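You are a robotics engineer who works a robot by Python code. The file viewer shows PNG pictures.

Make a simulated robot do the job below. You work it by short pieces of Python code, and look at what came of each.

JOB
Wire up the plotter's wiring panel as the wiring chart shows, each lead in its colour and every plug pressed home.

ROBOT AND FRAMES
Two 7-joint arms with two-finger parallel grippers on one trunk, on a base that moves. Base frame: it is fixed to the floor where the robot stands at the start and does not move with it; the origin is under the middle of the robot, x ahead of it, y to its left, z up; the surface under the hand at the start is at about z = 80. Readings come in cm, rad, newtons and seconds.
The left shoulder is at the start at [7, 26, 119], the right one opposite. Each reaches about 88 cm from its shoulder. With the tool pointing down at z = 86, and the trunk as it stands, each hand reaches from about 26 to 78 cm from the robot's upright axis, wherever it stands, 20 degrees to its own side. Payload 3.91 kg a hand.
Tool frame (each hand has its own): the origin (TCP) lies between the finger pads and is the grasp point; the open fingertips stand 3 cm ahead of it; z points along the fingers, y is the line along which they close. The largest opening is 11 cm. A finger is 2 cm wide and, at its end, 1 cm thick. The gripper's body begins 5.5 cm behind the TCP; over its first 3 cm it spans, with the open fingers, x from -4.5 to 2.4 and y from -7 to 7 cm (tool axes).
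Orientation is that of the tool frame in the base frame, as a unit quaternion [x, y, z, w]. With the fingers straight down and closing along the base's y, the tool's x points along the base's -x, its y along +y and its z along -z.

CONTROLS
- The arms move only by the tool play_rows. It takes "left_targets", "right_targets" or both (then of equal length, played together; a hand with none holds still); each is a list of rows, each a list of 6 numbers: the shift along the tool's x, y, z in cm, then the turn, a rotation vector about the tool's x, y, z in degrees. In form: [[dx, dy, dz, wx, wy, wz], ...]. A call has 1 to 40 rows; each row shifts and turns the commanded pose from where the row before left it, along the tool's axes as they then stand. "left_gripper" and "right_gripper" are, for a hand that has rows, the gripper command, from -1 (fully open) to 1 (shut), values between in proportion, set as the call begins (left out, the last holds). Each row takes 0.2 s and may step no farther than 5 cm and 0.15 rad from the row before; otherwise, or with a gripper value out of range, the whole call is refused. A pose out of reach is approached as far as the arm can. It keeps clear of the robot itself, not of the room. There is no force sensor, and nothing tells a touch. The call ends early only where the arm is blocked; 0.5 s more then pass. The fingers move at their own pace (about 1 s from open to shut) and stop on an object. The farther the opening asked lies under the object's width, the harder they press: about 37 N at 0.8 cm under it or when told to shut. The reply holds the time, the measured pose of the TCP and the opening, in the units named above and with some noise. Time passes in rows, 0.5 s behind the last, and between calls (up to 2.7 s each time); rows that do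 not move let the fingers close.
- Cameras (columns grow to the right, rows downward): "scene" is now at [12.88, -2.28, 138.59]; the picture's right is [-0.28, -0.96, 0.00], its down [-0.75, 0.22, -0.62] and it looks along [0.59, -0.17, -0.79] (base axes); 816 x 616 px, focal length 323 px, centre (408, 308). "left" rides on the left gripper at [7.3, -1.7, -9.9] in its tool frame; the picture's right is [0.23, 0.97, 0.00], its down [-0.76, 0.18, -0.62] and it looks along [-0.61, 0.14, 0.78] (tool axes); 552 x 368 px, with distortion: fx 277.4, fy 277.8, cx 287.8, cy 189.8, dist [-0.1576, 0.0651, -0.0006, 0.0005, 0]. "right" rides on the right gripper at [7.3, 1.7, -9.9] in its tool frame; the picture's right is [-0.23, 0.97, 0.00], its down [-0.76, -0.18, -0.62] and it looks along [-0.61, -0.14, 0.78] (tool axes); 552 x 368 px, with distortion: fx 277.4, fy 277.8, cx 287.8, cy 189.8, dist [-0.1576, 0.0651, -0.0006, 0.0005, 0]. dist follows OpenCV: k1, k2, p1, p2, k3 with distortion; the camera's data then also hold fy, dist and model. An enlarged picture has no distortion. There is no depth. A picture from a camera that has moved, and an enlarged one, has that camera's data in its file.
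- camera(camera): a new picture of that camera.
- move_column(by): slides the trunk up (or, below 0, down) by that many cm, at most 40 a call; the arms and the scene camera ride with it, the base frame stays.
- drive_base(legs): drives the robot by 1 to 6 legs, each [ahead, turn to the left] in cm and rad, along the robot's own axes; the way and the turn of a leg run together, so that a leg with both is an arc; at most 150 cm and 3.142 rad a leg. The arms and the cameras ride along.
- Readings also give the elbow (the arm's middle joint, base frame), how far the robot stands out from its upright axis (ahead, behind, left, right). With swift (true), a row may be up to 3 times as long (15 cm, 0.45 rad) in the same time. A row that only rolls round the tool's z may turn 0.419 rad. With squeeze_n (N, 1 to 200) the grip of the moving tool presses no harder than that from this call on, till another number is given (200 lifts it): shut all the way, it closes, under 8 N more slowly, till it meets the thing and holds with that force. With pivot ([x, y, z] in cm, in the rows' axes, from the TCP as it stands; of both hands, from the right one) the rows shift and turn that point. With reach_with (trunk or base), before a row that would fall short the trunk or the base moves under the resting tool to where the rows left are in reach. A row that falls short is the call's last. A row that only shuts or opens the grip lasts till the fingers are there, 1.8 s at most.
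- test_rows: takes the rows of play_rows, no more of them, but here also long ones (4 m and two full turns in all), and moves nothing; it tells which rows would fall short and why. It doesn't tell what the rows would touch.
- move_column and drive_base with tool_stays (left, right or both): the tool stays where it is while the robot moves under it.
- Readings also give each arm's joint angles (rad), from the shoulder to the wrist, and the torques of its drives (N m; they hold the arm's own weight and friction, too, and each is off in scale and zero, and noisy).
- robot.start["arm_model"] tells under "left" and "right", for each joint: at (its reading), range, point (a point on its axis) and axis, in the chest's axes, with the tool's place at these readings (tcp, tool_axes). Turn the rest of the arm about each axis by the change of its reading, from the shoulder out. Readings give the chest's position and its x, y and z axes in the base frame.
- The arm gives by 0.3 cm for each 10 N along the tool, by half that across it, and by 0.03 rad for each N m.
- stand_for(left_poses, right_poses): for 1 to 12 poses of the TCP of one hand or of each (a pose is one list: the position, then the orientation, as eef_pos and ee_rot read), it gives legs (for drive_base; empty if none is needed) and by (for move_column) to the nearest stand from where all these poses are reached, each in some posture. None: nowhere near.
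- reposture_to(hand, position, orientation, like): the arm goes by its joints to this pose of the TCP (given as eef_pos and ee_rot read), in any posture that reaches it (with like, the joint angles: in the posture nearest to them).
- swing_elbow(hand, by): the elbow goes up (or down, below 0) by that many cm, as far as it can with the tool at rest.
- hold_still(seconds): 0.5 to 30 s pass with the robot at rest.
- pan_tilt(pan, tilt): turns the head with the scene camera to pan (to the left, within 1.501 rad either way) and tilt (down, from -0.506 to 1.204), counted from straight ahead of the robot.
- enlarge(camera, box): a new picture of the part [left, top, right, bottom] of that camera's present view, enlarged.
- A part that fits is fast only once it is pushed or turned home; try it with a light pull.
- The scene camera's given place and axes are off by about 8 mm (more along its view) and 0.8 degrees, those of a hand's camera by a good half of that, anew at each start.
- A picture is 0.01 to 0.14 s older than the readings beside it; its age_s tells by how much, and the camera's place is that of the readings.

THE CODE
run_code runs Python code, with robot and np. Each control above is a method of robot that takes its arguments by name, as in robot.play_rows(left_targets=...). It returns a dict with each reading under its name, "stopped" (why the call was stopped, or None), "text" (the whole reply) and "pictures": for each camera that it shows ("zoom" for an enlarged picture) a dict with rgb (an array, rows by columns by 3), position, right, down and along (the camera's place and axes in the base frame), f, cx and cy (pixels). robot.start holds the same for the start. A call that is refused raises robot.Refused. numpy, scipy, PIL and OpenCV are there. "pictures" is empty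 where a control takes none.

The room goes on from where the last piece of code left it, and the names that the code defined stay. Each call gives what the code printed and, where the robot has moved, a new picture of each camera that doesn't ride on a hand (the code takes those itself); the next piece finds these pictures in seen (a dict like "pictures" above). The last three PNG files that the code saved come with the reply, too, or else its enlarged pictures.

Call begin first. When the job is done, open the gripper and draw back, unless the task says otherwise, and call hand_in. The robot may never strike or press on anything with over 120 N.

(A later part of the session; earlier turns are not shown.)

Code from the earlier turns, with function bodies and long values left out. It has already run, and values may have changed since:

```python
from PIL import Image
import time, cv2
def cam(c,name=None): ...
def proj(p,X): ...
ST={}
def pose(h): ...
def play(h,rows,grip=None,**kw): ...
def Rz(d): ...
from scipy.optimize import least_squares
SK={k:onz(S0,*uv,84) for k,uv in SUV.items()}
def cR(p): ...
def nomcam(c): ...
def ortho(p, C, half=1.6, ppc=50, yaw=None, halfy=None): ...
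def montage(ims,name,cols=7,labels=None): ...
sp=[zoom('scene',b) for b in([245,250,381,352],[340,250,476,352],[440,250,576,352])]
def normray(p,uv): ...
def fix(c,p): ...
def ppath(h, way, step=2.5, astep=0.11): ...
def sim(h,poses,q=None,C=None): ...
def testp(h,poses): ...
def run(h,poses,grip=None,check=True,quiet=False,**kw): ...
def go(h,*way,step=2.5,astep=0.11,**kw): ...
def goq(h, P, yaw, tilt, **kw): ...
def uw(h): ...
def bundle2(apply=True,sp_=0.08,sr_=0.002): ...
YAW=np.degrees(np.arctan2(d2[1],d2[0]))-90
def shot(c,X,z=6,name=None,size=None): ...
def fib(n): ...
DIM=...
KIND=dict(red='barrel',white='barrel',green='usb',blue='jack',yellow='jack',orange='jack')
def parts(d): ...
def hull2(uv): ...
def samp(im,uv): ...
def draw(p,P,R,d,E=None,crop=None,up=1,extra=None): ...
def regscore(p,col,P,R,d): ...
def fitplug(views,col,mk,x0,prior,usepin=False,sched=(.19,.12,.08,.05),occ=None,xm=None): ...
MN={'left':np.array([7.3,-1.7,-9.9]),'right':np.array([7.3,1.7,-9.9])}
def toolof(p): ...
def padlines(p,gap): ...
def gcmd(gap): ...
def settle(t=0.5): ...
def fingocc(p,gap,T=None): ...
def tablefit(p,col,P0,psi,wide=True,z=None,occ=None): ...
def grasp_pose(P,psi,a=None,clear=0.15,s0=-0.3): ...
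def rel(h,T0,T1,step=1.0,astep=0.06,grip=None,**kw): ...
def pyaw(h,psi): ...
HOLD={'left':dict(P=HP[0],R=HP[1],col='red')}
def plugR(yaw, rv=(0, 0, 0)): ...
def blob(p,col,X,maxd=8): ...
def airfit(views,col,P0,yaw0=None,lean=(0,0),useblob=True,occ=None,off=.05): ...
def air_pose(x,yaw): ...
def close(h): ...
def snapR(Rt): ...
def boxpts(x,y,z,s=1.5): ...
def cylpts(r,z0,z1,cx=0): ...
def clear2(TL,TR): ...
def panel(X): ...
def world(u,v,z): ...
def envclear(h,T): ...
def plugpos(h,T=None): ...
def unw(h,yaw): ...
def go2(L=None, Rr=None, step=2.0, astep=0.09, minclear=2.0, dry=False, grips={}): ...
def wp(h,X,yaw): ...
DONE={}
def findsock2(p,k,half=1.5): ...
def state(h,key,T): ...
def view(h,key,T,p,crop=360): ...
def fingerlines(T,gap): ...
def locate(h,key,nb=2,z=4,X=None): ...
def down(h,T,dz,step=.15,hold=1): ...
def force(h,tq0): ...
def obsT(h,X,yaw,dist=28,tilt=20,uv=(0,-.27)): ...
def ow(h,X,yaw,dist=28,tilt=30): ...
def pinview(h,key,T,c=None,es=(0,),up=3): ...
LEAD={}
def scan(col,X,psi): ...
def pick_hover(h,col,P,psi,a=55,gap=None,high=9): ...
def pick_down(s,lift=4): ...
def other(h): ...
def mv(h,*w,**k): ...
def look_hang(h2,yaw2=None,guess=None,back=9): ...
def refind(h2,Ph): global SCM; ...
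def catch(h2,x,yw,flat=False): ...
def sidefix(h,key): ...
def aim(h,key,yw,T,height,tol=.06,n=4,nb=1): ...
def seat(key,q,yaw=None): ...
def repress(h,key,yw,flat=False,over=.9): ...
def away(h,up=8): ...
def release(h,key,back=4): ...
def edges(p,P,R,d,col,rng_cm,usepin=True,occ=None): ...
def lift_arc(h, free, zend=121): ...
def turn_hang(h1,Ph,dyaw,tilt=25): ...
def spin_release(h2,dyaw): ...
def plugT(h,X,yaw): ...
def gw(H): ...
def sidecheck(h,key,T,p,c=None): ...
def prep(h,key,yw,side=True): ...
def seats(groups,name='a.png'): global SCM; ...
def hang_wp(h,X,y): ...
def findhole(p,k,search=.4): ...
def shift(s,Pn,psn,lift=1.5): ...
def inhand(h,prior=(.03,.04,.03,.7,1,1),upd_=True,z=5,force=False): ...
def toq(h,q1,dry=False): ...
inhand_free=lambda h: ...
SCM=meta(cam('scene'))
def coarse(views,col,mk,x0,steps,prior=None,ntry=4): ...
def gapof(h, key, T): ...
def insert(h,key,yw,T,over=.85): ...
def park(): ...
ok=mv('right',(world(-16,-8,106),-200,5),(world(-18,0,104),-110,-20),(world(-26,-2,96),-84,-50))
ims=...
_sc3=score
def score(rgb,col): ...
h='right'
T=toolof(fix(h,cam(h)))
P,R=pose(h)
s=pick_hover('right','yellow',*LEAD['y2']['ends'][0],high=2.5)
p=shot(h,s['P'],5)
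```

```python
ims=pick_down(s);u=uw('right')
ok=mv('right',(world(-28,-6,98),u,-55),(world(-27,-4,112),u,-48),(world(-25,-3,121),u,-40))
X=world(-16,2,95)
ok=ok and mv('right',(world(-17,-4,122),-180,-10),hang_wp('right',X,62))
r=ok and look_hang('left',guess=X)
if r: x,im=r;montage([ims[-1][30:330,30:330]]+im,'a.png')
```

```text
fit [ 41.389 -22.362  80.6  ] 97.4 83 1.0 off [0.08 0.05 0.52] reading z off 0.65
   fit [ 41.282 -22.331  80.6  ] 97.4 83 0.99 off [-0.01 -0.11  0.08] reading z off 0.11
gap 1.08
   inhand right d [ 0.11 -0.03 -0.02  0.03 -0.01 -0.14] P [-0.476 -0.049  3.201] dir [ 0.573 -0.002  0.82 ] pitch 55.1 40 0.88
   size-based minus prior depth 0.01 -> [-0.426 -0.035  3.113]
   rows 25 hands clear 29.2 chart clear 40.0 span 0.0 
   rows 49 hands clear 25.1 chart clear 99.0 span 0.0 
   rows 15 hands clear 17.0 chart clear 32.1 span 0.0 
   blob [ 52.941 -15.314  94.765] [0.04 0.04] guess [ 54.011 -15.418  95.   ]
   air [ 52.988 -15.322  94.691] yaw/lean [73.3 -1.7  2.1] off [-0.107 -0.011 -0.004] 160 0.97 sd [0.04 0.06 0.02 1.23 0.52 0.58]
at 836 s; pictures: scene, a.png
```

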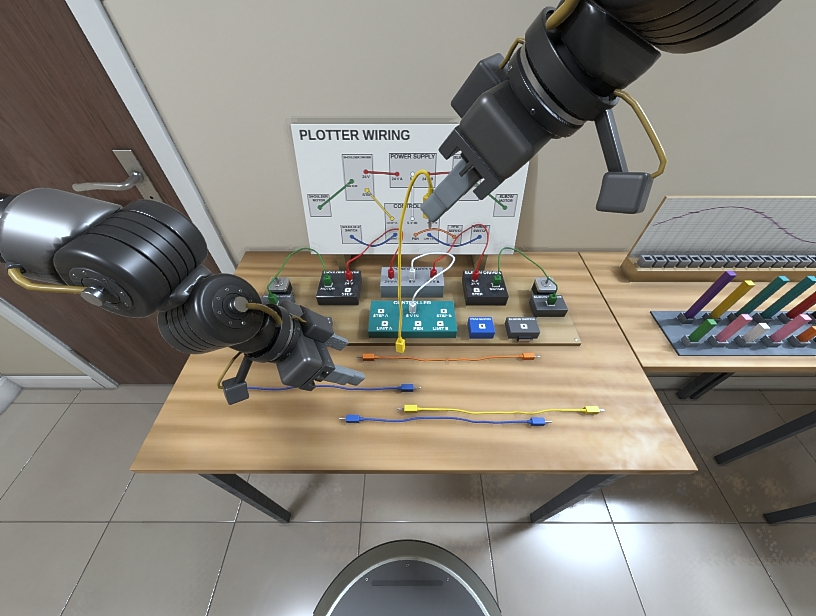

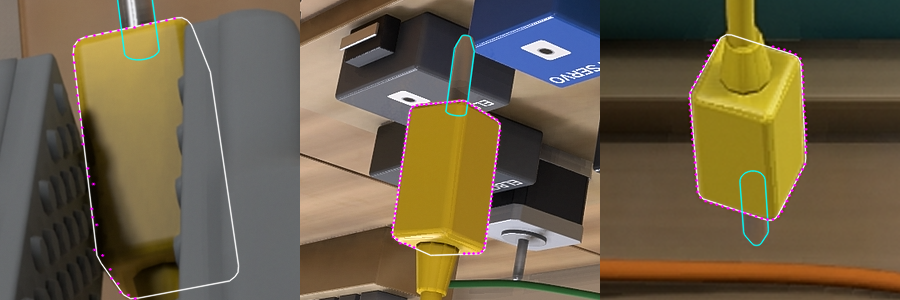

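```python
ims=catch('left',x,x[3]-180)[-2:]
h,key,yw='left','SD_ST',-20
ok=HOLD['left'] and go2([wp(h,world(-10,10,99),-60),wp(h,world(2,15.5,95),-25),wp(h,SK[key]+[0,0,6],yw)],[wp('right',world(-11,-5,110),65),wp('right',world(-7,-2,99),75),wp('right',world(-7,-1,96),80)])
if ok:
    T,im=prep(h,key,yw);ims+=[i[30:330,30:330] for i in im];shot('scene',world(3,8,90),3,'b.png')
montage(ims,'a.png')
```

```text
rows 12 hands clear 16.1 chart clear 24.8 span 0.0 
   air [ 52.995 -15.456  94.699] yaw/lean [-104.7   -2.6    2.2] off [-0.115  0.124 -0.012] 156 0.92 sd [0.01 0.07 0.03 0.59 0.52 0.34]
   air [ 53.031 -15.599  94.742] yaw/lean [-100.1   -1.1    1.8] off [] 81 0.94 sd [0.02 0.1  0.05 0.79 5.27 0.84]
   in tool [0.106 0.025 2.813]
gap 1.09
   inhand left d [ 0.01  0.05  0.04  0.02 -0.01  0.  ] P [0.066 0.051 2.796] dir [0.576 0.    0.818] pitch 54.9 40 0.8
   size-based minus prior depth -0.09 -> [0.104 0.042 2.733]
   rows 27 hands clear 10.7 chart clear 10.3 span 25.6 
   rows 5 hands clear 12.1 chart clear 10.0 span 22.4 
   inhand left d [ 0.   -0.   -0.    0.07 -0.01  0.13] P [0.106 0.04  2.736] dir [0.577 0.002 0.817] pitch 54.8 42 0.9
   locate left ['SD_ST', 'C_SA'] d [-0.02 -0.08 -0.01] res 0.1 sd [0.02 0.02 0.02]
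    [0.03 0.05 2.67] [0.03 0.05 1.27] 0.3
   locate right ['SD_ST', 'C_SA', 'C_LA', 'C_PEN'] d [0.05 0.   0.04] res 0.7 sd [0.03 0.02 0.05]
   side: along ray -0.13, across -0.01 10 1.0 sd [0.02 0.02]
at 853 s; pictures: scene, b.png, a.png
```

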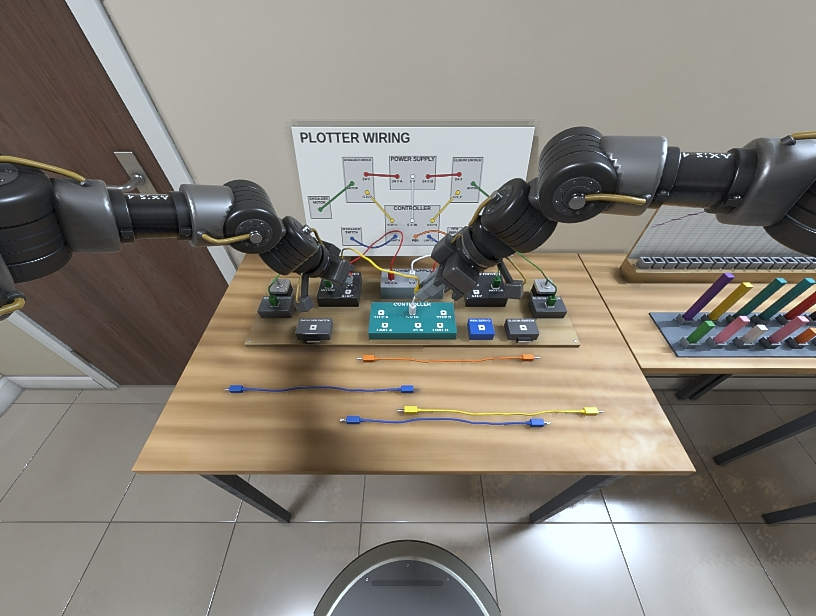

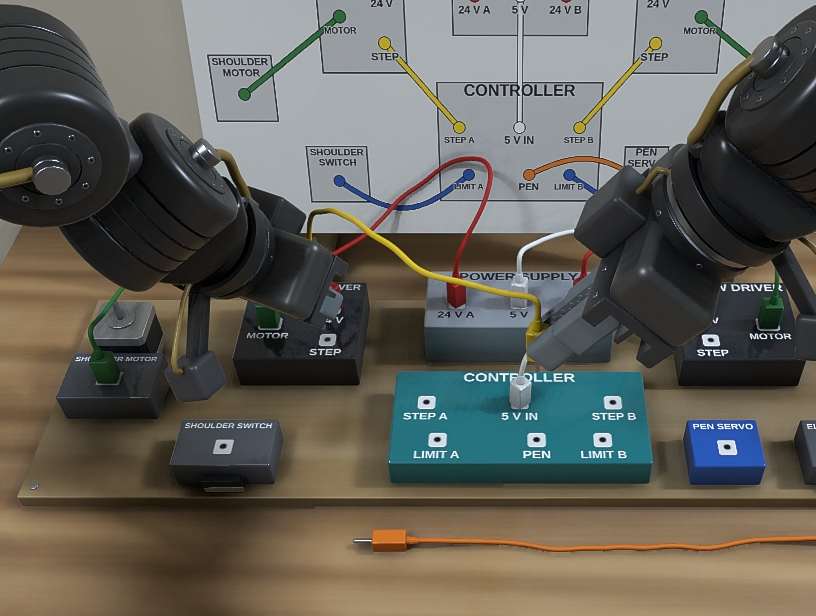

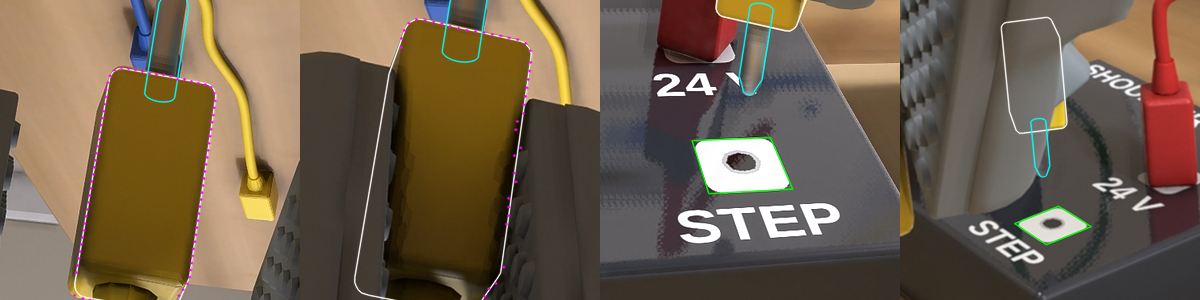

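```python
def along(h,e):
    H=HOLD[h];rd=H['P']-MN[h];H['P']=H['P']+rd/np.linalg.norm(rd)*e
along(h,-.1)
T,p,obs=locate(h,key)
ok,T,ims=insert(h,key,yw,T);print(ok);montage(ims,'a.png')
```

```text
locate left ['SD_ST', 'C_SA'] d [-0.02 -0.08 -0.01] res 0.1 sd [0.02 0.02 0.02]
   locate left ['SD_ST', 'C_SA'] d [-0.03  0.08 -0.08] res 0.2 sd [0.02 0.02 0.02]
   face [-0.02 -0.05  1.94] tip [-0.02 -0.04  0.54] lean 0.2
   locate left ['C_SA'] d [-0.1  -0.07 -0.  ] res 0.1 sd [0.05 0.06 0.05]
   stage1 [0.03 0.02 0.96] [ 0.04  0.02 -0.44] [ 3.7 -1.2  2.2]
   locate left ['C_SA'] d [0.04 0.   0.04] res 0.1 sd [0.05 0.06 0.04]
   stage2 [-0.02  0.08  0.09] gap 0.07 lean 1.2 [ 8.  -0.9  8. ]
   locate left ['C_SA'] d [ 0.   -0.05  0.08] res 0.1 sd [0.05 0.06 0.04]
   more   [ 0.04 -0.    0.01] gap 0.03 [ 8.7 -1.  10.3]
   inhand left d [ 0.   -0.01  0.02  0.09  0.02  0.18] P [0.139 0.022 2.645] dir [0.578 0.006 0.816] pitch 54.7 50 0.86
   after in-hand refit gap 0.05
True
at 863 s; pictures: scene, a.png
```

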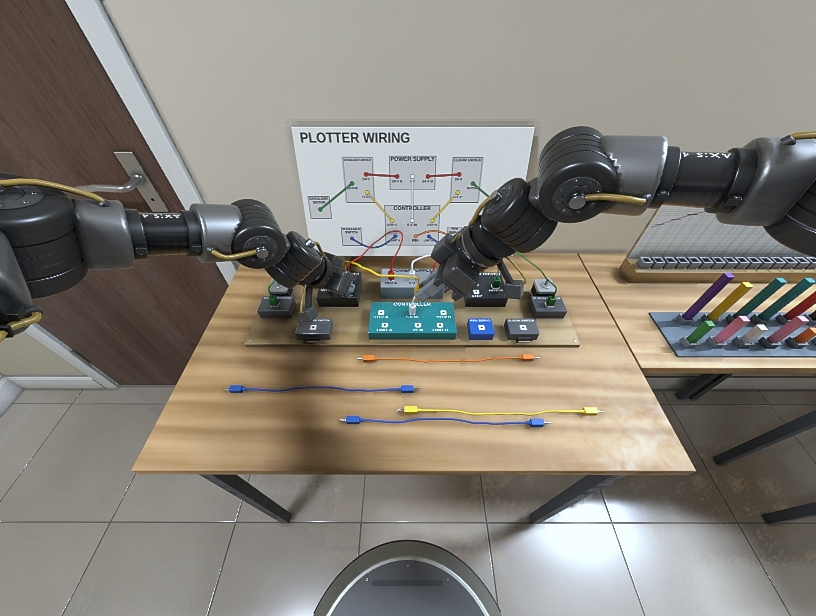

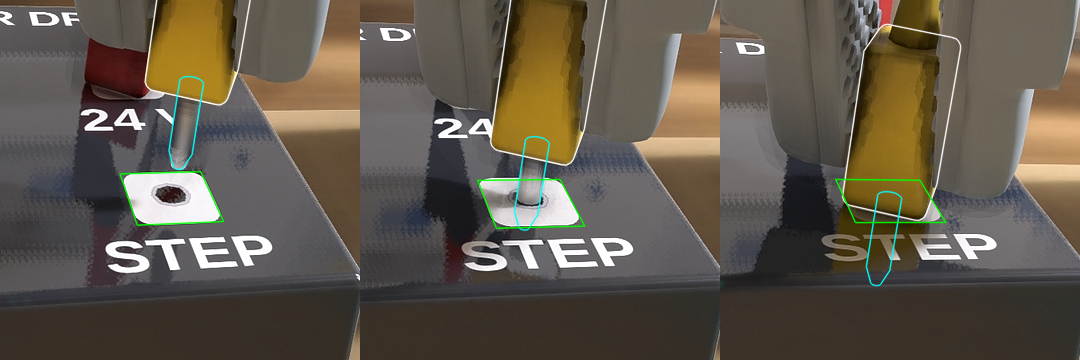

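```python
def pnp(p,pts,sp_=.08):
    pos,R=p['position'],cR(p)
    def res(d):
        o=[d[:3]/sp_,d[3:]/.0015];Rr=cv2.Rodrigues(d[3:])[0]@R
        for X0,n,sg in pts:
            X=(X0-pos-d[:3])@Rr;o.append((X[:2]/X[2]-n)*X[2]/sg)
        return np.concatenate(o)
    s=least_squares(res,np.zeros(6),x_scale=[.1]*3+[.002]*3,loss='soft_l1',f_scale=2.5)
    return s.x,np.sqrt(np.diag(np.linalg.inv(s.jac.T@s.jac))),s.fun[6:]
def moved(p,d):
    q=dict(p);q['position']=p['position']+d[:3];q['right'],q['down'],q['along']=(cv2.Rodrigues(d[3:])[0]@cR(p)).T;return q
REFP=[fix('scene',p) for p in sp];pts=[]
for p in REFP:
    for k in SK:
        if 40<proj(p,SK[k])[0,0]<776:
            b=findhole(p,k)
            if b: pts.append((SK[k]+[0,0,.04],normray(p,proj(p,b[0])[0]),.008))
d,sd,rs=pnp(REFP[0],pts);REFP=[moved(p,d) for p in REFP];print(d,np.abs(rs).max())
def bp(im):
    g=np.log(im.astype(np.float32).min(2)+25);return cv2.GaussianBlur(g,(0,0),1.3)-cv2.GaussianBlur(g,(0,0),6)
LZ=-.0;LAB=[]
def addlab(k,du,dv,hv=.8,hu=.5):
    C=SK[k]+Rz(YAW)@[du,dv,0]+[0,0,LZ];p=min(REFP,key=lambda p:abs(proj(p,C)[0,0]-408))
    im,_=ortho(p,C,hu+.3,40,halfy=hv+.3);LAB.append(dict(C=C,t=bp(im)[12:-12,12:-12],hu=hu,hv=hv,k=k,im=im[12:-12,12:-12]))
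for k in SK:
    if k in('SM','EM','SS','ES'): [addlab(k,1.75,dv) for dv in(-2,0,2)]
    elif k=='PS': [addlab(k,1.75,dv) for dv in(-1,1)]
    elif k in('C_LA','C_LB','C_SA','C_SB','C_5','P_A','P_B','SD_M','ED_M'): [addlab(k,-1.45,dv,.7) for dv in(-.8,.8)]
    else: addlab(k,-1.45,0)
for dv in(-3,-1,1,3): addlab('C_5',2.45,dv)
montage([l['im'] for l in LAB],'a.png',cols=12)
```

```text
[ 0.005 -0.029 -0.008  0.    -0.    -0.   ] 0.8585519211538967
at 863 s; pictures: a.png
```

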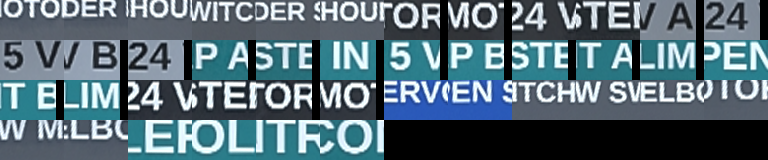

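```python
def findlab(p,L):
    m=.4;im,w=ortho(p,L['C'],L['hu']+m+.3,40,halfy=L['hv']+m+.3);core=im[20:-20,20:-20]
    if ((core[...,0]>250)&(core[...,1]<5)).any(): return None
    im=im.copy();bad=(im[...,0]>250)&(im[...,1]<5);im[bad]=np.median(core.reshape(-1,3),0)
    r=cv2.matchTemplate(bp(im)[12:-12,12:-12],L['t'],cv2.TM_CCOEFF_NORMED);i,j=np.unravel_index(r.argmax(),r.shape)
    if r.max()<.75 or i in(0,r.shape[0]-1) or j in(0,r.shape[1]-1): return None
    di=.5*(r[i-1,j]-r[i+1,j])/(r[i-1,j]-2*r[i,j]+r[i+1,j]);dj=.5*(r[i,j-1]-r[i,j+1])/(r[i,j-1]-2*r[i,j]+r[i,j+1])
    return w(12+j+dj+(L['t'].shape[1]-1)/2,12+i+di+(L['t'].shape[0]-1)/2),r.max()
def locate(h,key,nb=2,z=4,X=None,verbose=False):
    p=shot(h,SK[key]+[0,0,.3] if X is None else X,z);obs={};labs={};p0=fix(h,nomcam(h) if h!='scene' else SCM)
    def vis(p,C):
        u,v=proj(p,C)[0];H,W=p['rgb'].shape[:2];D=C-p['position'];return 15<u<W-15 and 8<v<H-8 and D@p['along']>3 and -D[2]/np.linalg.norm(D)>.25
    def grab(p):
        for k in SK:
            if k not in obs and k not in DONE and vis(p,SK[k]):
                b=findhole(p,k)
                if b: obs[k]=normray(p,proj(p,b[0])[0])
        for i,L in enumerate(LAB):
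            if i not in labs and vis(p,L['C']):
                b=findlab(p,L)
                if b: labs[i]=normray(p,proj(p,b[0])[0])
    grab(p)
    if h!='scene':
        uv={k:proj(p0,SK[k])[0] for k in SK if (SK[k]-p0['position'])@p0['along']>4};fo=fingocc(p0,ST[h+'_finger_gap'])
        cand=[k for k in uv if 12<uv[k][0]<540 and 8<uv[k][1]<200 and all(cv2.pointPolygonTest(o,tuple(map(float,uv[k])),True)<-6 for o in fo)]
        cand.sort(key=lambda k:np.linalg.norm(SK[k]-p0['position'])+(5 if k in DONE else 0));n=0
        for k in cand:
            if k in obs or k==key or n>=nb or np.linalg.norm(SK[k]-p0['position'])>34 or any(LAB[i]['k']==k for i in labs): continue
            q=shot(h,SK[k],3.2);n+=1;grab(q)
    pts=[(SK[k]+[0,0,.04],n,.008) for k,n in obs.items()]+[(LAB[i]['C'],n,.016) for i,n in labs.items()]
    d,sd,rs=pnp(p,pts);pos=p['position'];Rd=cv2.Rodrigues(d[3:])[0];Tn=None
    if h!='scene': T=toolof(p);Tn=(pos+d[:3]+Rd@(T[0]-pos),Rd@T[1])
    p=moved(p,d)
    if verbose: print(rs.reshape(-1,2).T.round(1))
    print('   loc',h,list(obs),'+%d'%len(labs),'d',d[:3].round(2),'res',np.abs(rs).max().round(1) if pts else None,'sd %.2f'%sd[:3].max())
    p['nf']=len(pts)
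    return Tn,p,obs
T,p,obs=locate('left',key,nb=3,verbose=True);print(state(h,key,T),gapof(h,key,T))
locate('right','C_LA',nb=3,verbose=True);Image.fromarray(p['rgb']).save('a.png')
```

```text
[[  1.2  -0.6   1.1   0.2  -0.6   0.5 -25. ]
 [  0.2  -0.4   0.1   0.1  -0.6  -0.3   0.4]]
   loc left ['C_SA'] +6 d [ 0.12  0.04 -0.23] res 25.0 sd 0.04
(array([ 0.081, -0.025,  0.003]), array([ 0.099, -0.024, -1.397]), np.float64(0.7353795588519756)) 0.048212611613585636
[[-0.1 -0.1  0.9 -0.2 -0.   0.  -0.2  0.2  0.2 -0.4 -0.1  0.   0.  -0.5 -0.3 -0.2  0.1]
 [-0.1 -0.5  0.   0.  -0.1 -0.2  0.1 -0.1  0.2  0.4  0.2  0.2  0.3 -0.   0.3  0.  -0.1]]
   loc right ['C_SA', 'C_LA', 'C_PEN'] +14 d [ 0.03 -0.01  0.07] res 0.9 sd 0.03
at 863 s; pictures: a.png
```

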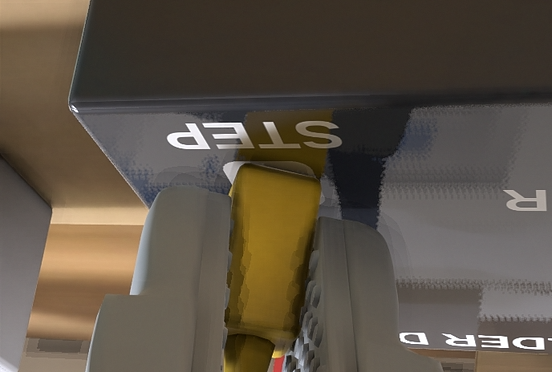

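```python
_pnp=pnp
def pnp(p,pts,sp_=.08):
    pts=list(pts)
    while True:
        d,sd,rs=_pnp(p,pts,sp_)
        if len(pts)<3: return d,sd,rs
        e=np.linalg.norm(rs.reshape(-1,2),axis=1)
        if e.max()<3.5: return d,sd,rs
        pts.pop(int(e.argmax()))
T,p,obs=locate(h,key,nb=2);print(gapof(h,key,T));tq0=np.array(ST[h+'_joint torques'])
for dz in(.8,.4):
    down(h,T,dz);settle();T,p,obs=locate(h,key,nb=2);print(state(h,key,T)[0],gapof(h,key,T),force(h,tq0))
inhand(h,z=6);print(gapof(h,key,T))
down(h,T,-1.2,step=.25);montage([view(h,key,T,p)],'a.png')
```

```text
loc left ['C_SA'] +5 d [ 0.09 -0.06 -0.21] res 0.6 sd 0.02
0.041948877695512435
   loc left ['C_SA'] +8 d [-0.04 -0.02 -0.06] res 0.4 sd 0.02
[ 0.057 -0.026 -0.001] 0.031200380384046343 [ 4.982 -0.426  7.985]
   loc left ['C_SA'] +3 d [-0.06  0.05 -0.15] res 0.4 sd 0.03
[ 0.054 -0.024  0.007] 0.03711443845999884 [ 4.069 -0.185 12.676]
   inhand left d [ 0.   -0.    0.    0.07  0.01  0.09] P [0.138 0.022 2.648] dir [0.579 0.007 0.815] pitch 54.6 50 0.9
0.037039395370683306
at 868 s; pictures: scene, a.png
```

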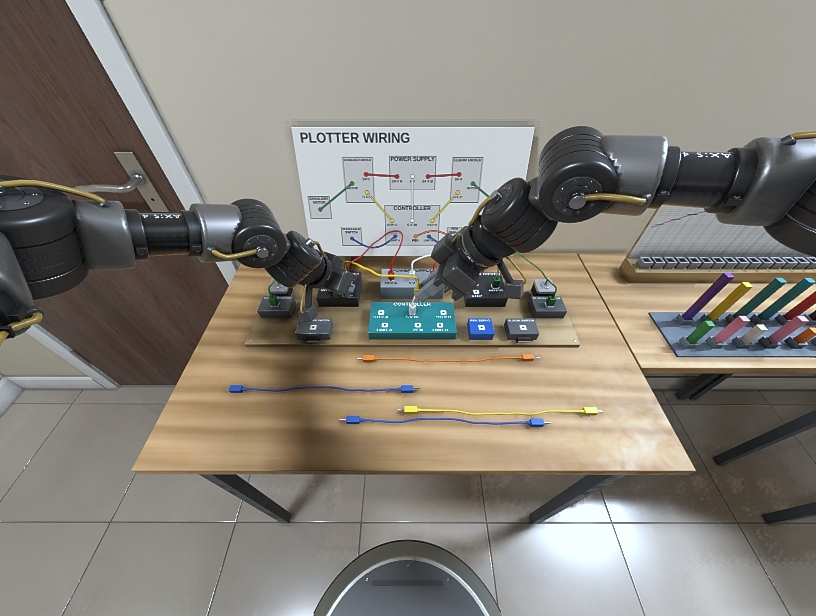

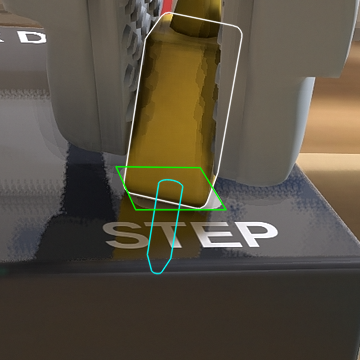

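```python
def sidecheck(h,key,T,p,c=None):
    c=c or other(h);H=HOLD[h];d=DIM[KIND[H['col']]];C=T[0]+T[1]@H['P'];R=T[1]@H['R']
    _,q,obs=locate(c,key,nb=1,z=6,X=C*.6+SK[key]*.4)
    rd=C-p['position'];rd/=np.linalg.norm(rd);r2=C-q['position'];n=np.cross(rd,r2);n/=np.linalg.norm(n)
    mk=lambda x,i:(C+rd*x[0]+n*x[1],R,d)
    x,info=fitplug([q],H['col'],mk,[1e-3,1e-3],[.5,.05],occ=[fingocc(q,gw(H)-.1,T)[2*int((q['position']-T[0])@T[1][:,1]>0):][:2]+fingocc(q,ST[c+'_finger_gap'])],sched=(.3,.19,.12,.08,.05))
    print('   side: along ray %.2f, across %.2f'%tuple(x),info['n'],info['inl'],'sd',info['sd'].round(2))
    if q['nf']<2: info['n']=0
    return rd*x[0],view(h,key,(T[0]+rd*x[0],T[1]),q),info
release(h,key);P,R=pose(h)
ok=mv(h,(P+Rz(YAW)@[-4,3,6],uw(h),35),(world(-7,26,97),-55,35),grips={h:gcmd(3)})
h,key,yw='right','C_SA',44
ok=ok and go2([(world(-7,26,96),-58,35)],[wp(h,SK[key]+[0,0,9],yw)],grips={'left':gcmd(10)})
if ok:
    T,ims=prep(h,key,yw);montage(ims,'a.png');shot('scene',world(3,8,90),3,'b.png')
```

```text
rows 15 hands clear 12.5 chart clear 12.4 span 0.0 
   rows 9 hands clear 13.1 chart clear 16.7 span 0.0 
   rows 7 hands clear 11.6 chart clear 16.1 span 0.0 
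   inhand right d [ 0.    0.01  0.01  0.13  0.01 -0.16] P [-0.436 -0.028  3.11 ] dir [ 0.575 -0.005  0.818] pitch 54.9 47 0.91
   loc right ['C_SA', 'C_LA'] +8 d [ 0.06  0.01 -0.06] res 0.4 sd 0.02
    [-0.17 -0.06  2.87] [-0.16 -0.07  1.47] 0.5
   loc left ['C_SA', 'C_SB', 'C_LA', 'C_PEN', 'SS'] +7 d [-0.05  0.   -0.14] res 0.6 sd 0.04
   side: along ray -0.01, across 0.00 58 0.83 sd [0.01 0.01]
   applied
at 879 s; pictures: scene, a.png, b.png
```

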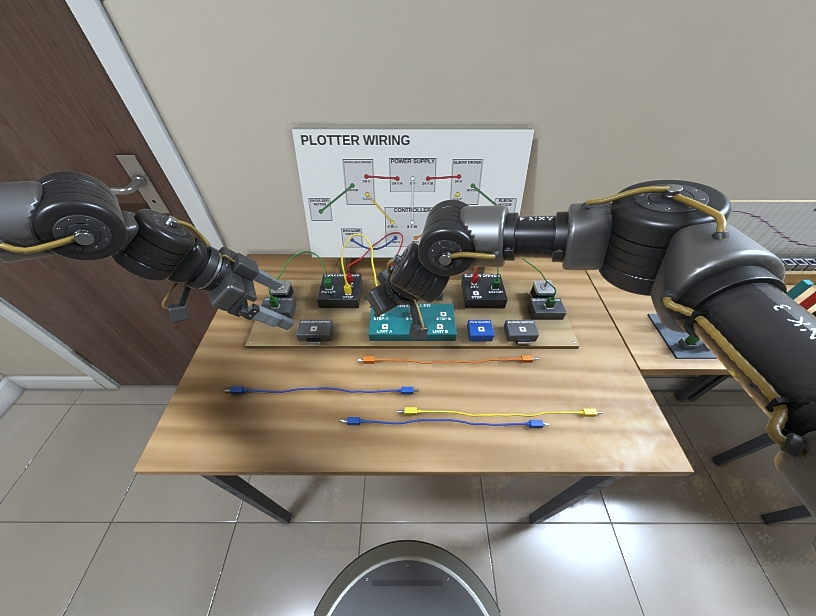

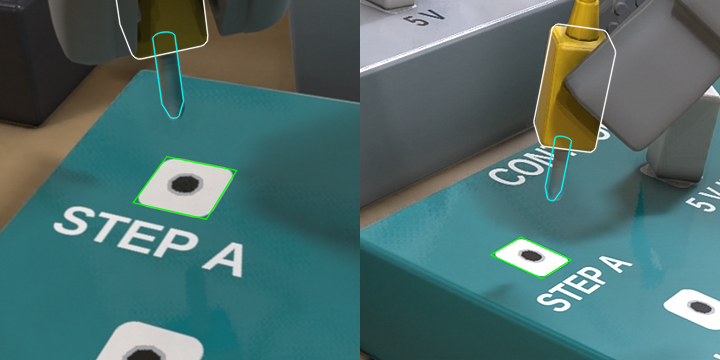

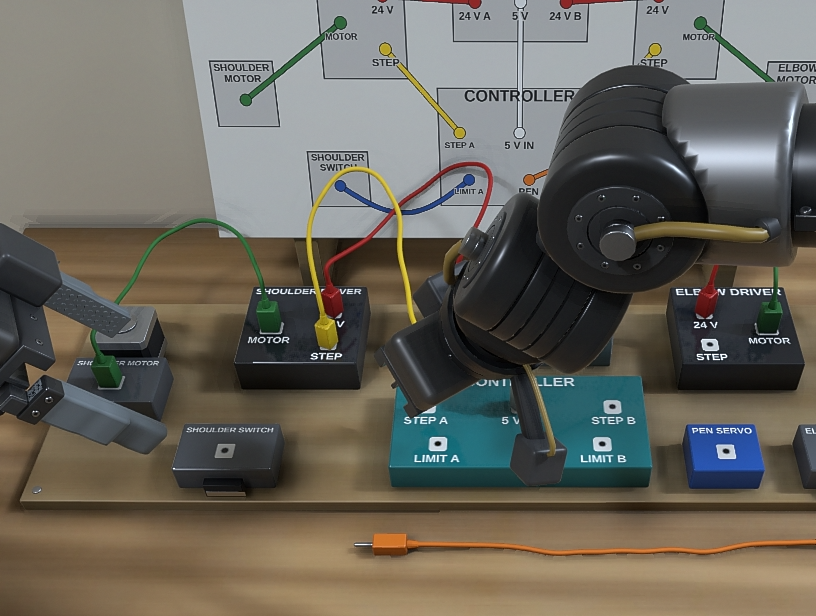

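```python
T,p,obs=locate(h,key)
ok,T,ims=insert(h,key,yw,T);print(ok);montage(ims,'a.png')
if ok:
    release(h,key);away(h,8)
    go2([(world(-18,34,108),-110,5)],[(world(-16,-8,106),-250,15)],grips={'left':gcmd(4),'right':gcmd(4)});settle()
```

```text
loc right ['C_SA', 'C_LA'] +8 d [ 0.06  0.01 -0.06] res 0.4 sd 0.02
   loc right ['C_SA', 'C_PEN'] +5 d [0.04 0.11 0.03] res 0.5 sd 0.02
   face [-0.05  0.13  1.91] tip [-0.06  0.12  0.51] lean 0.3
   loc right ['C_SA', 'C_PEN'] +5 d [ 0.03  0.05 -0.07] res 0.7 sd 0.02
   face [-0.    0.    1.88] tip [-0.01 -0.01  0.48] lean 0.4
   loc right ['C_SA', 'C_PEN', 'C_LA'] +6 d [-0.01  0.05 -0.01] res 0.4 sd 0.02
   stage1 [0.06 0.06 0.76] [ 0.05  0.06 -0.64] [1.9 0.5 2.9]
   loc right ['C_PEN', 'C_LA'] +6 d [-0.09  0.15  0.03] res 0.3 sd 0.02
   stage2 [0.05 0.05 0.02] gap 0.06 lean 0.7 [ 1.  -1.4 15.5]
   loc right ['C_PEN', 'C_LA'] +6 d [-0.01 -0.05 -0.01] res 0.7 sd 0.02
   more   [0.04 0.05 0.02] gap 0.05 [-1.  -3.  21.3]
   inhand right d [ 0.    0.01  0.    0.09  0.03 -0.08] P [-0.435 -0.018  3.106] dir [ 0.576 -0.007  0.817] pitch 54.8 39 0.97
   after in-hand refit gap 0.05
True
   rows 7 hands clear 12.7 chart clear 18.1 span 0.0 
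   rows 16 hands clear 15.8 chart clear 21.7 span 0.0
at 899 s; pictures: scene, a.png
```

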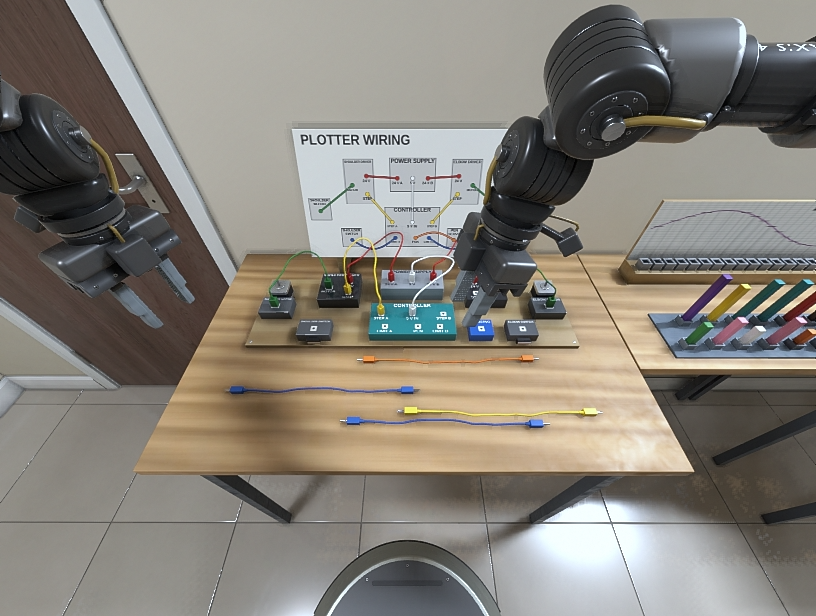

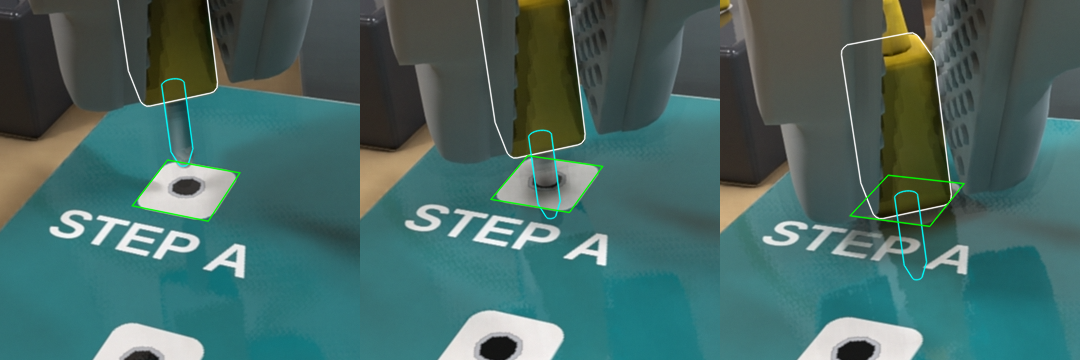

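```python
ok=mv('right',(world(-17,-4,105),-190,0),(world(-19,0,102),-110,-25),(world(-21,0,95),-84,-50))
s=ok and pick_hover('right','yellow',*LEAD['y1']['ends'][0],gap=2.0)
q=shot('right',s['P'],2.5);im,w=ortho(q,s['P']*[1,1,0]+[0,0,80.2],4,45);montage([s['ims'][0],q['rgb']],'a.png')
```

```text
rows 42 hands clear 22.1 chart clear 27.6 span 0.0 
   rows 2 hands clear 29.9 chart clear 33.0 span 0.0 
   rows 7 hands clear 31.8 chart clear 32.5 span 0.0 
   hover fit [ 48.661 -17.47   80.6  ] 96.6 47 0.98
at 911 s; pictures: scene, a.png
```

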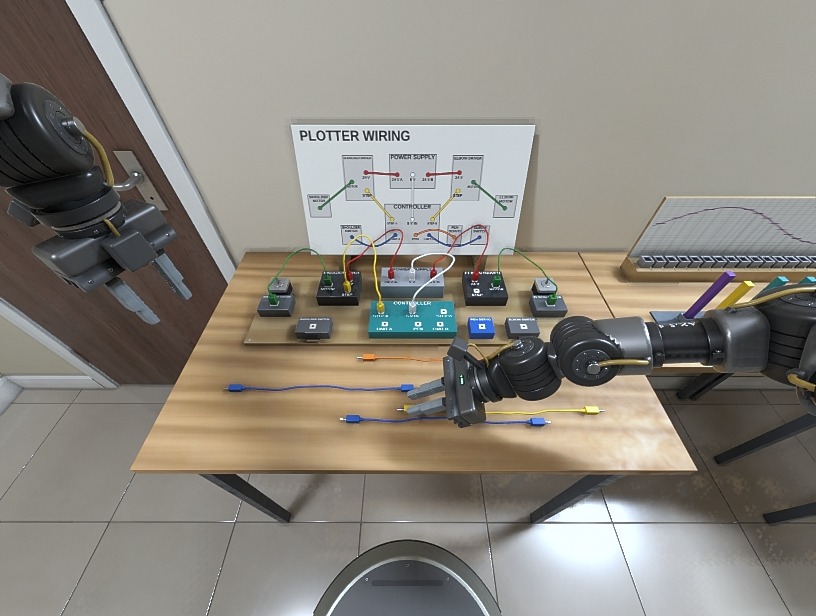

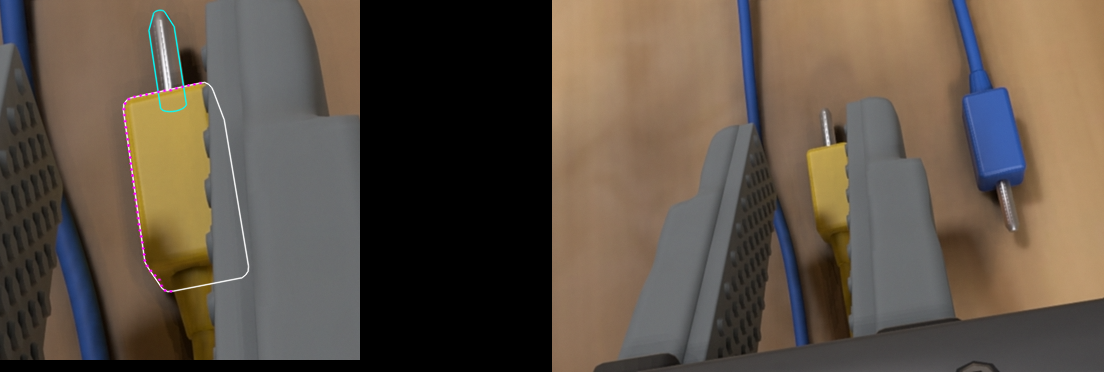

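```python
ims=pick_down(s);u=uw('right')
ok=mv('right',(world(-21,-4,98),u,-55),(world(-20,-8,111),u,-48),(world(-20,-8,121),u,-40))
X=world(-16,0,95)
ok=ok and mv('right',(world(-17,-5,122),-180,-10),hang_wp('right',X,62))
r=ok and look_hang('left',guess=X)
if r: x,im=r;montage([i[30:330,30:330] for i in ims[-2:]]+im,'a.png')
```

```text
fit [ 48.621 -17.528  80.6  ] 96.9 52 0.94 off [-0.04  0.01  0.63] reading z off 0.60
   fit [ 48.638 -17.683  80.6  ] 96.0 48 0.9 off [-0.04  0.12 -0.04] reading z off 0.18
gap 1.07
   inhand right d [ 0.25 -0.02 -0.02  0.05 -0.01 -0.2 ] P [-0.614 -0.051  3.058] dir [ 0.565 -0.004  0.825] pitch 55.6 40 0.8
   size-based minus prior depth 0.15 -> [-0.541 -0.03   2.934]
   rows 24 hands clear 32.2 chart clear 32.4 span 0.0 
   rows 49 hands clear 26.2 chart clear 99.0 span 0.0 
   rows 16 hands clear 16.6 chart clear 32.0 span 0.0 
   blob [ 53.096 -17.078  94.704] [0.05 0.05] guess [ 54.227 -17.407  95.   ]
   air [ 53.168 -17.102  94.628] yaw/lean [73.7 -2.   1.2] off [-0.135  0.    -0.033] 160 0.99 sd [0.04 0.05 0.02 1.11 0.47 0.55]
at 941 s; pictures: scene, a.png
```

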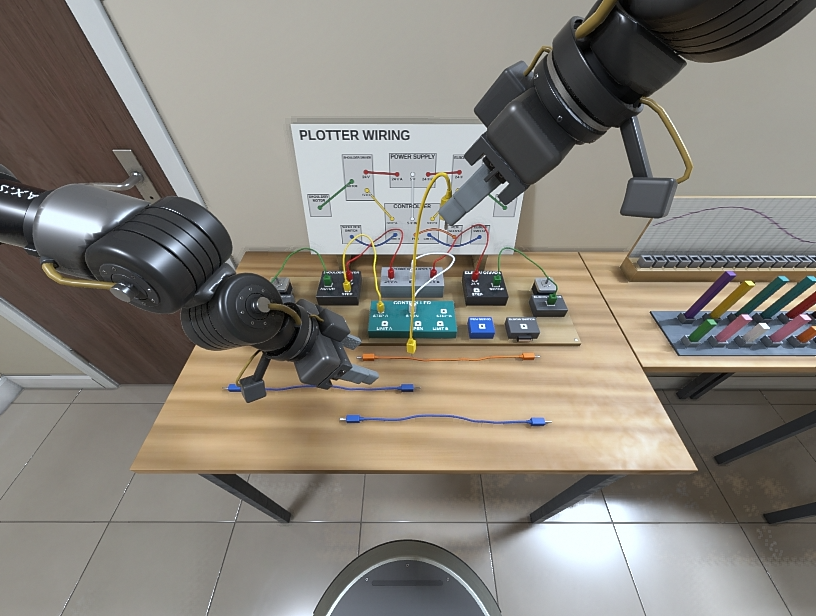

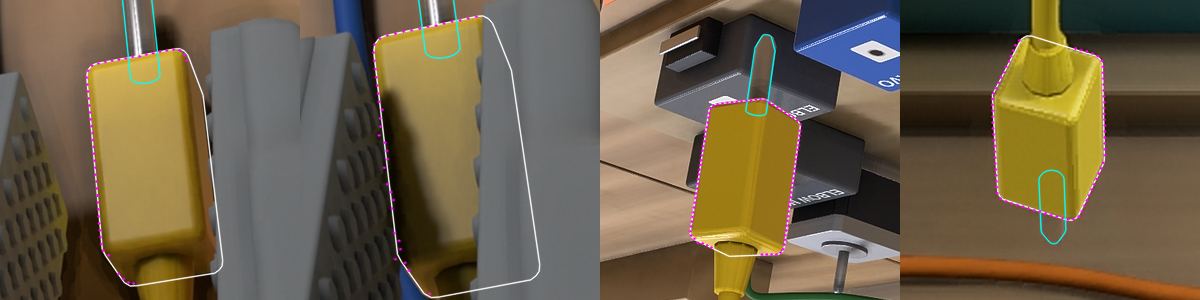

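```python
ims=catch('left',x,x[3]-180)[-2:]
h,key,yw='right','ED_ST',32
ok=HOLD['left'] and go2([wp('left',world(-14,2,97),-85),wp('left',world(-9,0,98),-72),wp('left',world(-8,0,96),-74)],[wp(h,world(-10,-12,110),55),wp(h,world(2,-15.5,96),37),wp(h,SK[key]+[0,0,6],yw)])
if ok:
    T,im=prep(h,key,yw);ims+=[i[30:330,30:330] for i in im];shot('scene',world(3,-8,90),3,'b.png')
montage(ims,'a.png')
```

```text
rows 12 hands clear 15.9 chart clear 25.0 span 0.0 
   air [ 53.184 -17.199  94.48 ] yaw/lean [-104.3   -2.6    1.2] off [-0.083  0.106  0.002] 155 0.95 sd [0.01 0.07 0.03 0.58 0.48 0.34]
   air [ 53.156 -17.556  94.377] yaw/lean [-100.4    1.     0.8] off [] 78 0.95 sd [0.02 0.14 0.07 0.93 5.01 0.73]
   in tool [0.022 0.12  2.797]
gap 1.06
   inhand left d [-0.09  0.07  0.07 -0.03 -0.02 -0.03] P [0.015 0.057 2.677] dir [ 0.571 -0.001  0.821] pitch 55.2 33 0.97
   size-based minus prior depth -0.19 -> [0.038 0.052 2.641]
   rows 28 hands clear 11.0 chart clear 10.9 span 25.7 
   rows 5 hands clear 10.8 chart clear 10.6 span 22.4 
   inhand right d [ 0.    0.02  0.02  0.1  -0.02 -0.09] P [-0.562 -0.013  2.926] dir [ 0.566 -0.005  0.824] pitch 55.5 45 0.98
   loc right ['ED_ST', 'C_SB'] +7 d [-0.02  0.02 -0.08] res 0.5 sd 0.02
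    [0.04 0.04 2.67] [0.05 0.04 1.27] 0.7
   loc left ['ED_ST', 'C_SB', 'C_PEN', 'C_LB', 'PS'] +14 d [-0.09 -0.02 -0.02] res 0.6 sd 0.03
   side: along ray 0.03, across 0.01 50 0.98 sd [0.01 0.01]
   applied
at 958 s; pictures: scene, b.png, a.png
```

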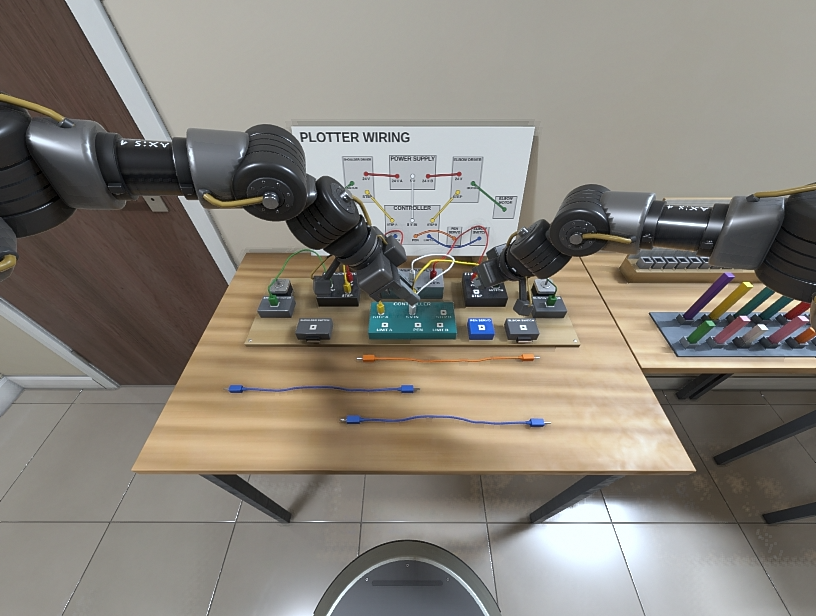

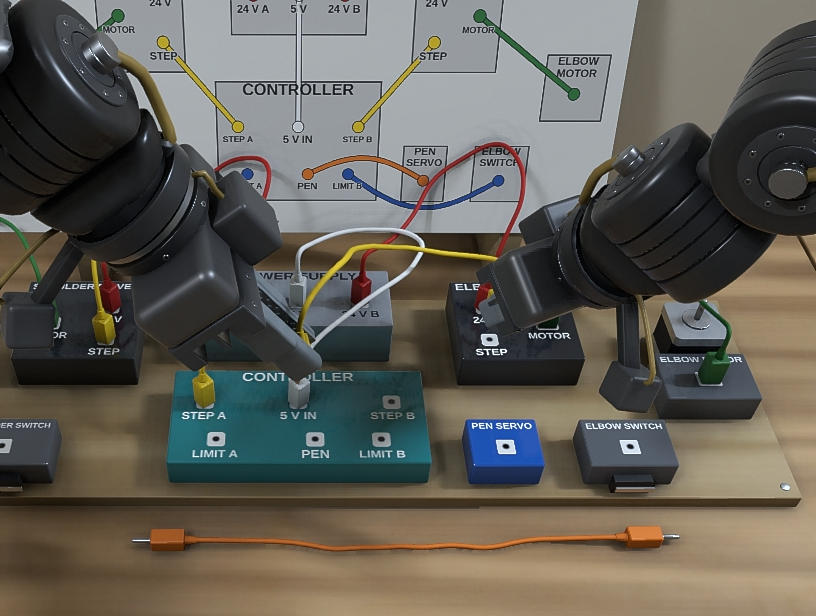

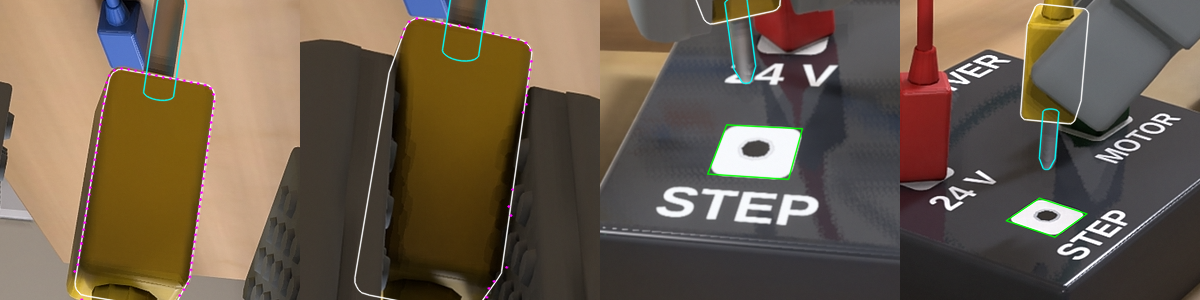

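```python
T,p,obs=locate(h,key)
ok,T,ims=insert(h,key,yw,T);print(ok)
if ok:
    release(h,key);P,R=pose(h)
    ok=mv(h,(P+Rz(YAW)@[-4,-3,6],uw(h),35),(world(-7,-26,97),unw(h,66),35),grips={h:gcmd(3)})
    h,key,yw='left','C_SB',-28
    ok=ok and go2([wp(h,world(-3,-6,95),yw)],[(world(-7,-26,96),unw('right',70),35)],grips={'right':gcmd(10)})
    ok=ok and mv(h,wp(h,SK[key]+[0,0,5],yw))
    if ok: T,im=prep(h,key,yw);ims=ims[1:]+im;shot('scene',world(3,-8,90),3,'b.png')
montage(ims,'a.png')
```

```text
loc right ['ED_ST', 'C_SB'] +7 d [-0.02  0.02 -0.08] res 0.5 sd 0.02
   loc right ['ED_ST', 'C_SB'] +7 d [-0.07  0.14  0.01] res 0.7 sd 0.02
   face [ 0.05 -0.04  1.95] tip [ 0.06 -0.04  0.55] lean 0.2
   loc right ['ED_ST', 'C_SB'] +7 d [-0.02  0.06  0.04] res 0.5 sd 0.02
   face [-0.04 -0.05  1.93] tip [-0.03 -0.05  0.53] lean 0.3
   loc right ['ED_ST', 'C_SB'] +7 d [0.01 0.08 0.03] res 0.6 sd 0.02
   face [-0.01  0.04  1.88] tip [-0.01  0.04  0.48] lean 0.3
   loc right ['ED_ST', 'C_SB'] +8 d [ 0.01  0.03 -0.02] res 0.4 sd 0.02
   stage1 [0.01 0.03 0.81] [ 0.01  0.03 -0.59] [ 0.7 -2.4  2.5]
   loc right ['C_SB'] +8 d [ 0.11 -0.1  -0.01] res 0.4 sd 0.02
   stage2 [-0.01  0.02  0.02] gap 0.02 lean 0.7 [-2.7 -5.2 16. ]
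   loc right ['C_SB'] +8 d [-0.04 -0.01 -0.04] res 0.3 sd 0.02
   more   [-0.01  0.02  0.02] gap 0.02 [-3.7 -4.5 21.8]
   inhand right d [ 0.   -0.01  0.    0.12 -0.01 -0.13] P [-0.582 -0.023  2.95 ] dir [ 0.568 -0.007  0.823] pitch 55.4 47 0.96
   after in-hand refit gap 0.03
True
   rows 15 hands clear 11.2 chart clear 12.9 span 0.0 
   rows 12 hands clear 12.6 chart clear 19.5 span 0.0 
   rows 6 hands clear 11.9 chart clear 15.9 span 0.0 
   rows 2 hands clear 11.1 chart clear 15.7 span 0.0 
   inhand left d [ 0.   -0.   -0.01  0.06 -0.03  0.28] P [0.043 0.048 2.646] dir [0.572 0.004 0.82 ] pitch 55.1 49 0.9
   loc left ['C_SB', 'C_PEN', 'C_LB'] +6 d [-0.01 -0.02 -0.01] res 0.6 sd 0.02
    [0.09 0.01 2.63] [0.09 0.01 1.23] 0.2
   loc right ['C_SB', 'C_PEN', 'C_LB', 'PS', 'ES'] +13 d [ 0.03 -0.02  0.02] res 0.8 sd 0.03
   side: along ray -0.20, across 0.03 25 0.96 sd [0.01 0.01]
   applied
at 982 s; pictures: scene, b.png, a.png
```

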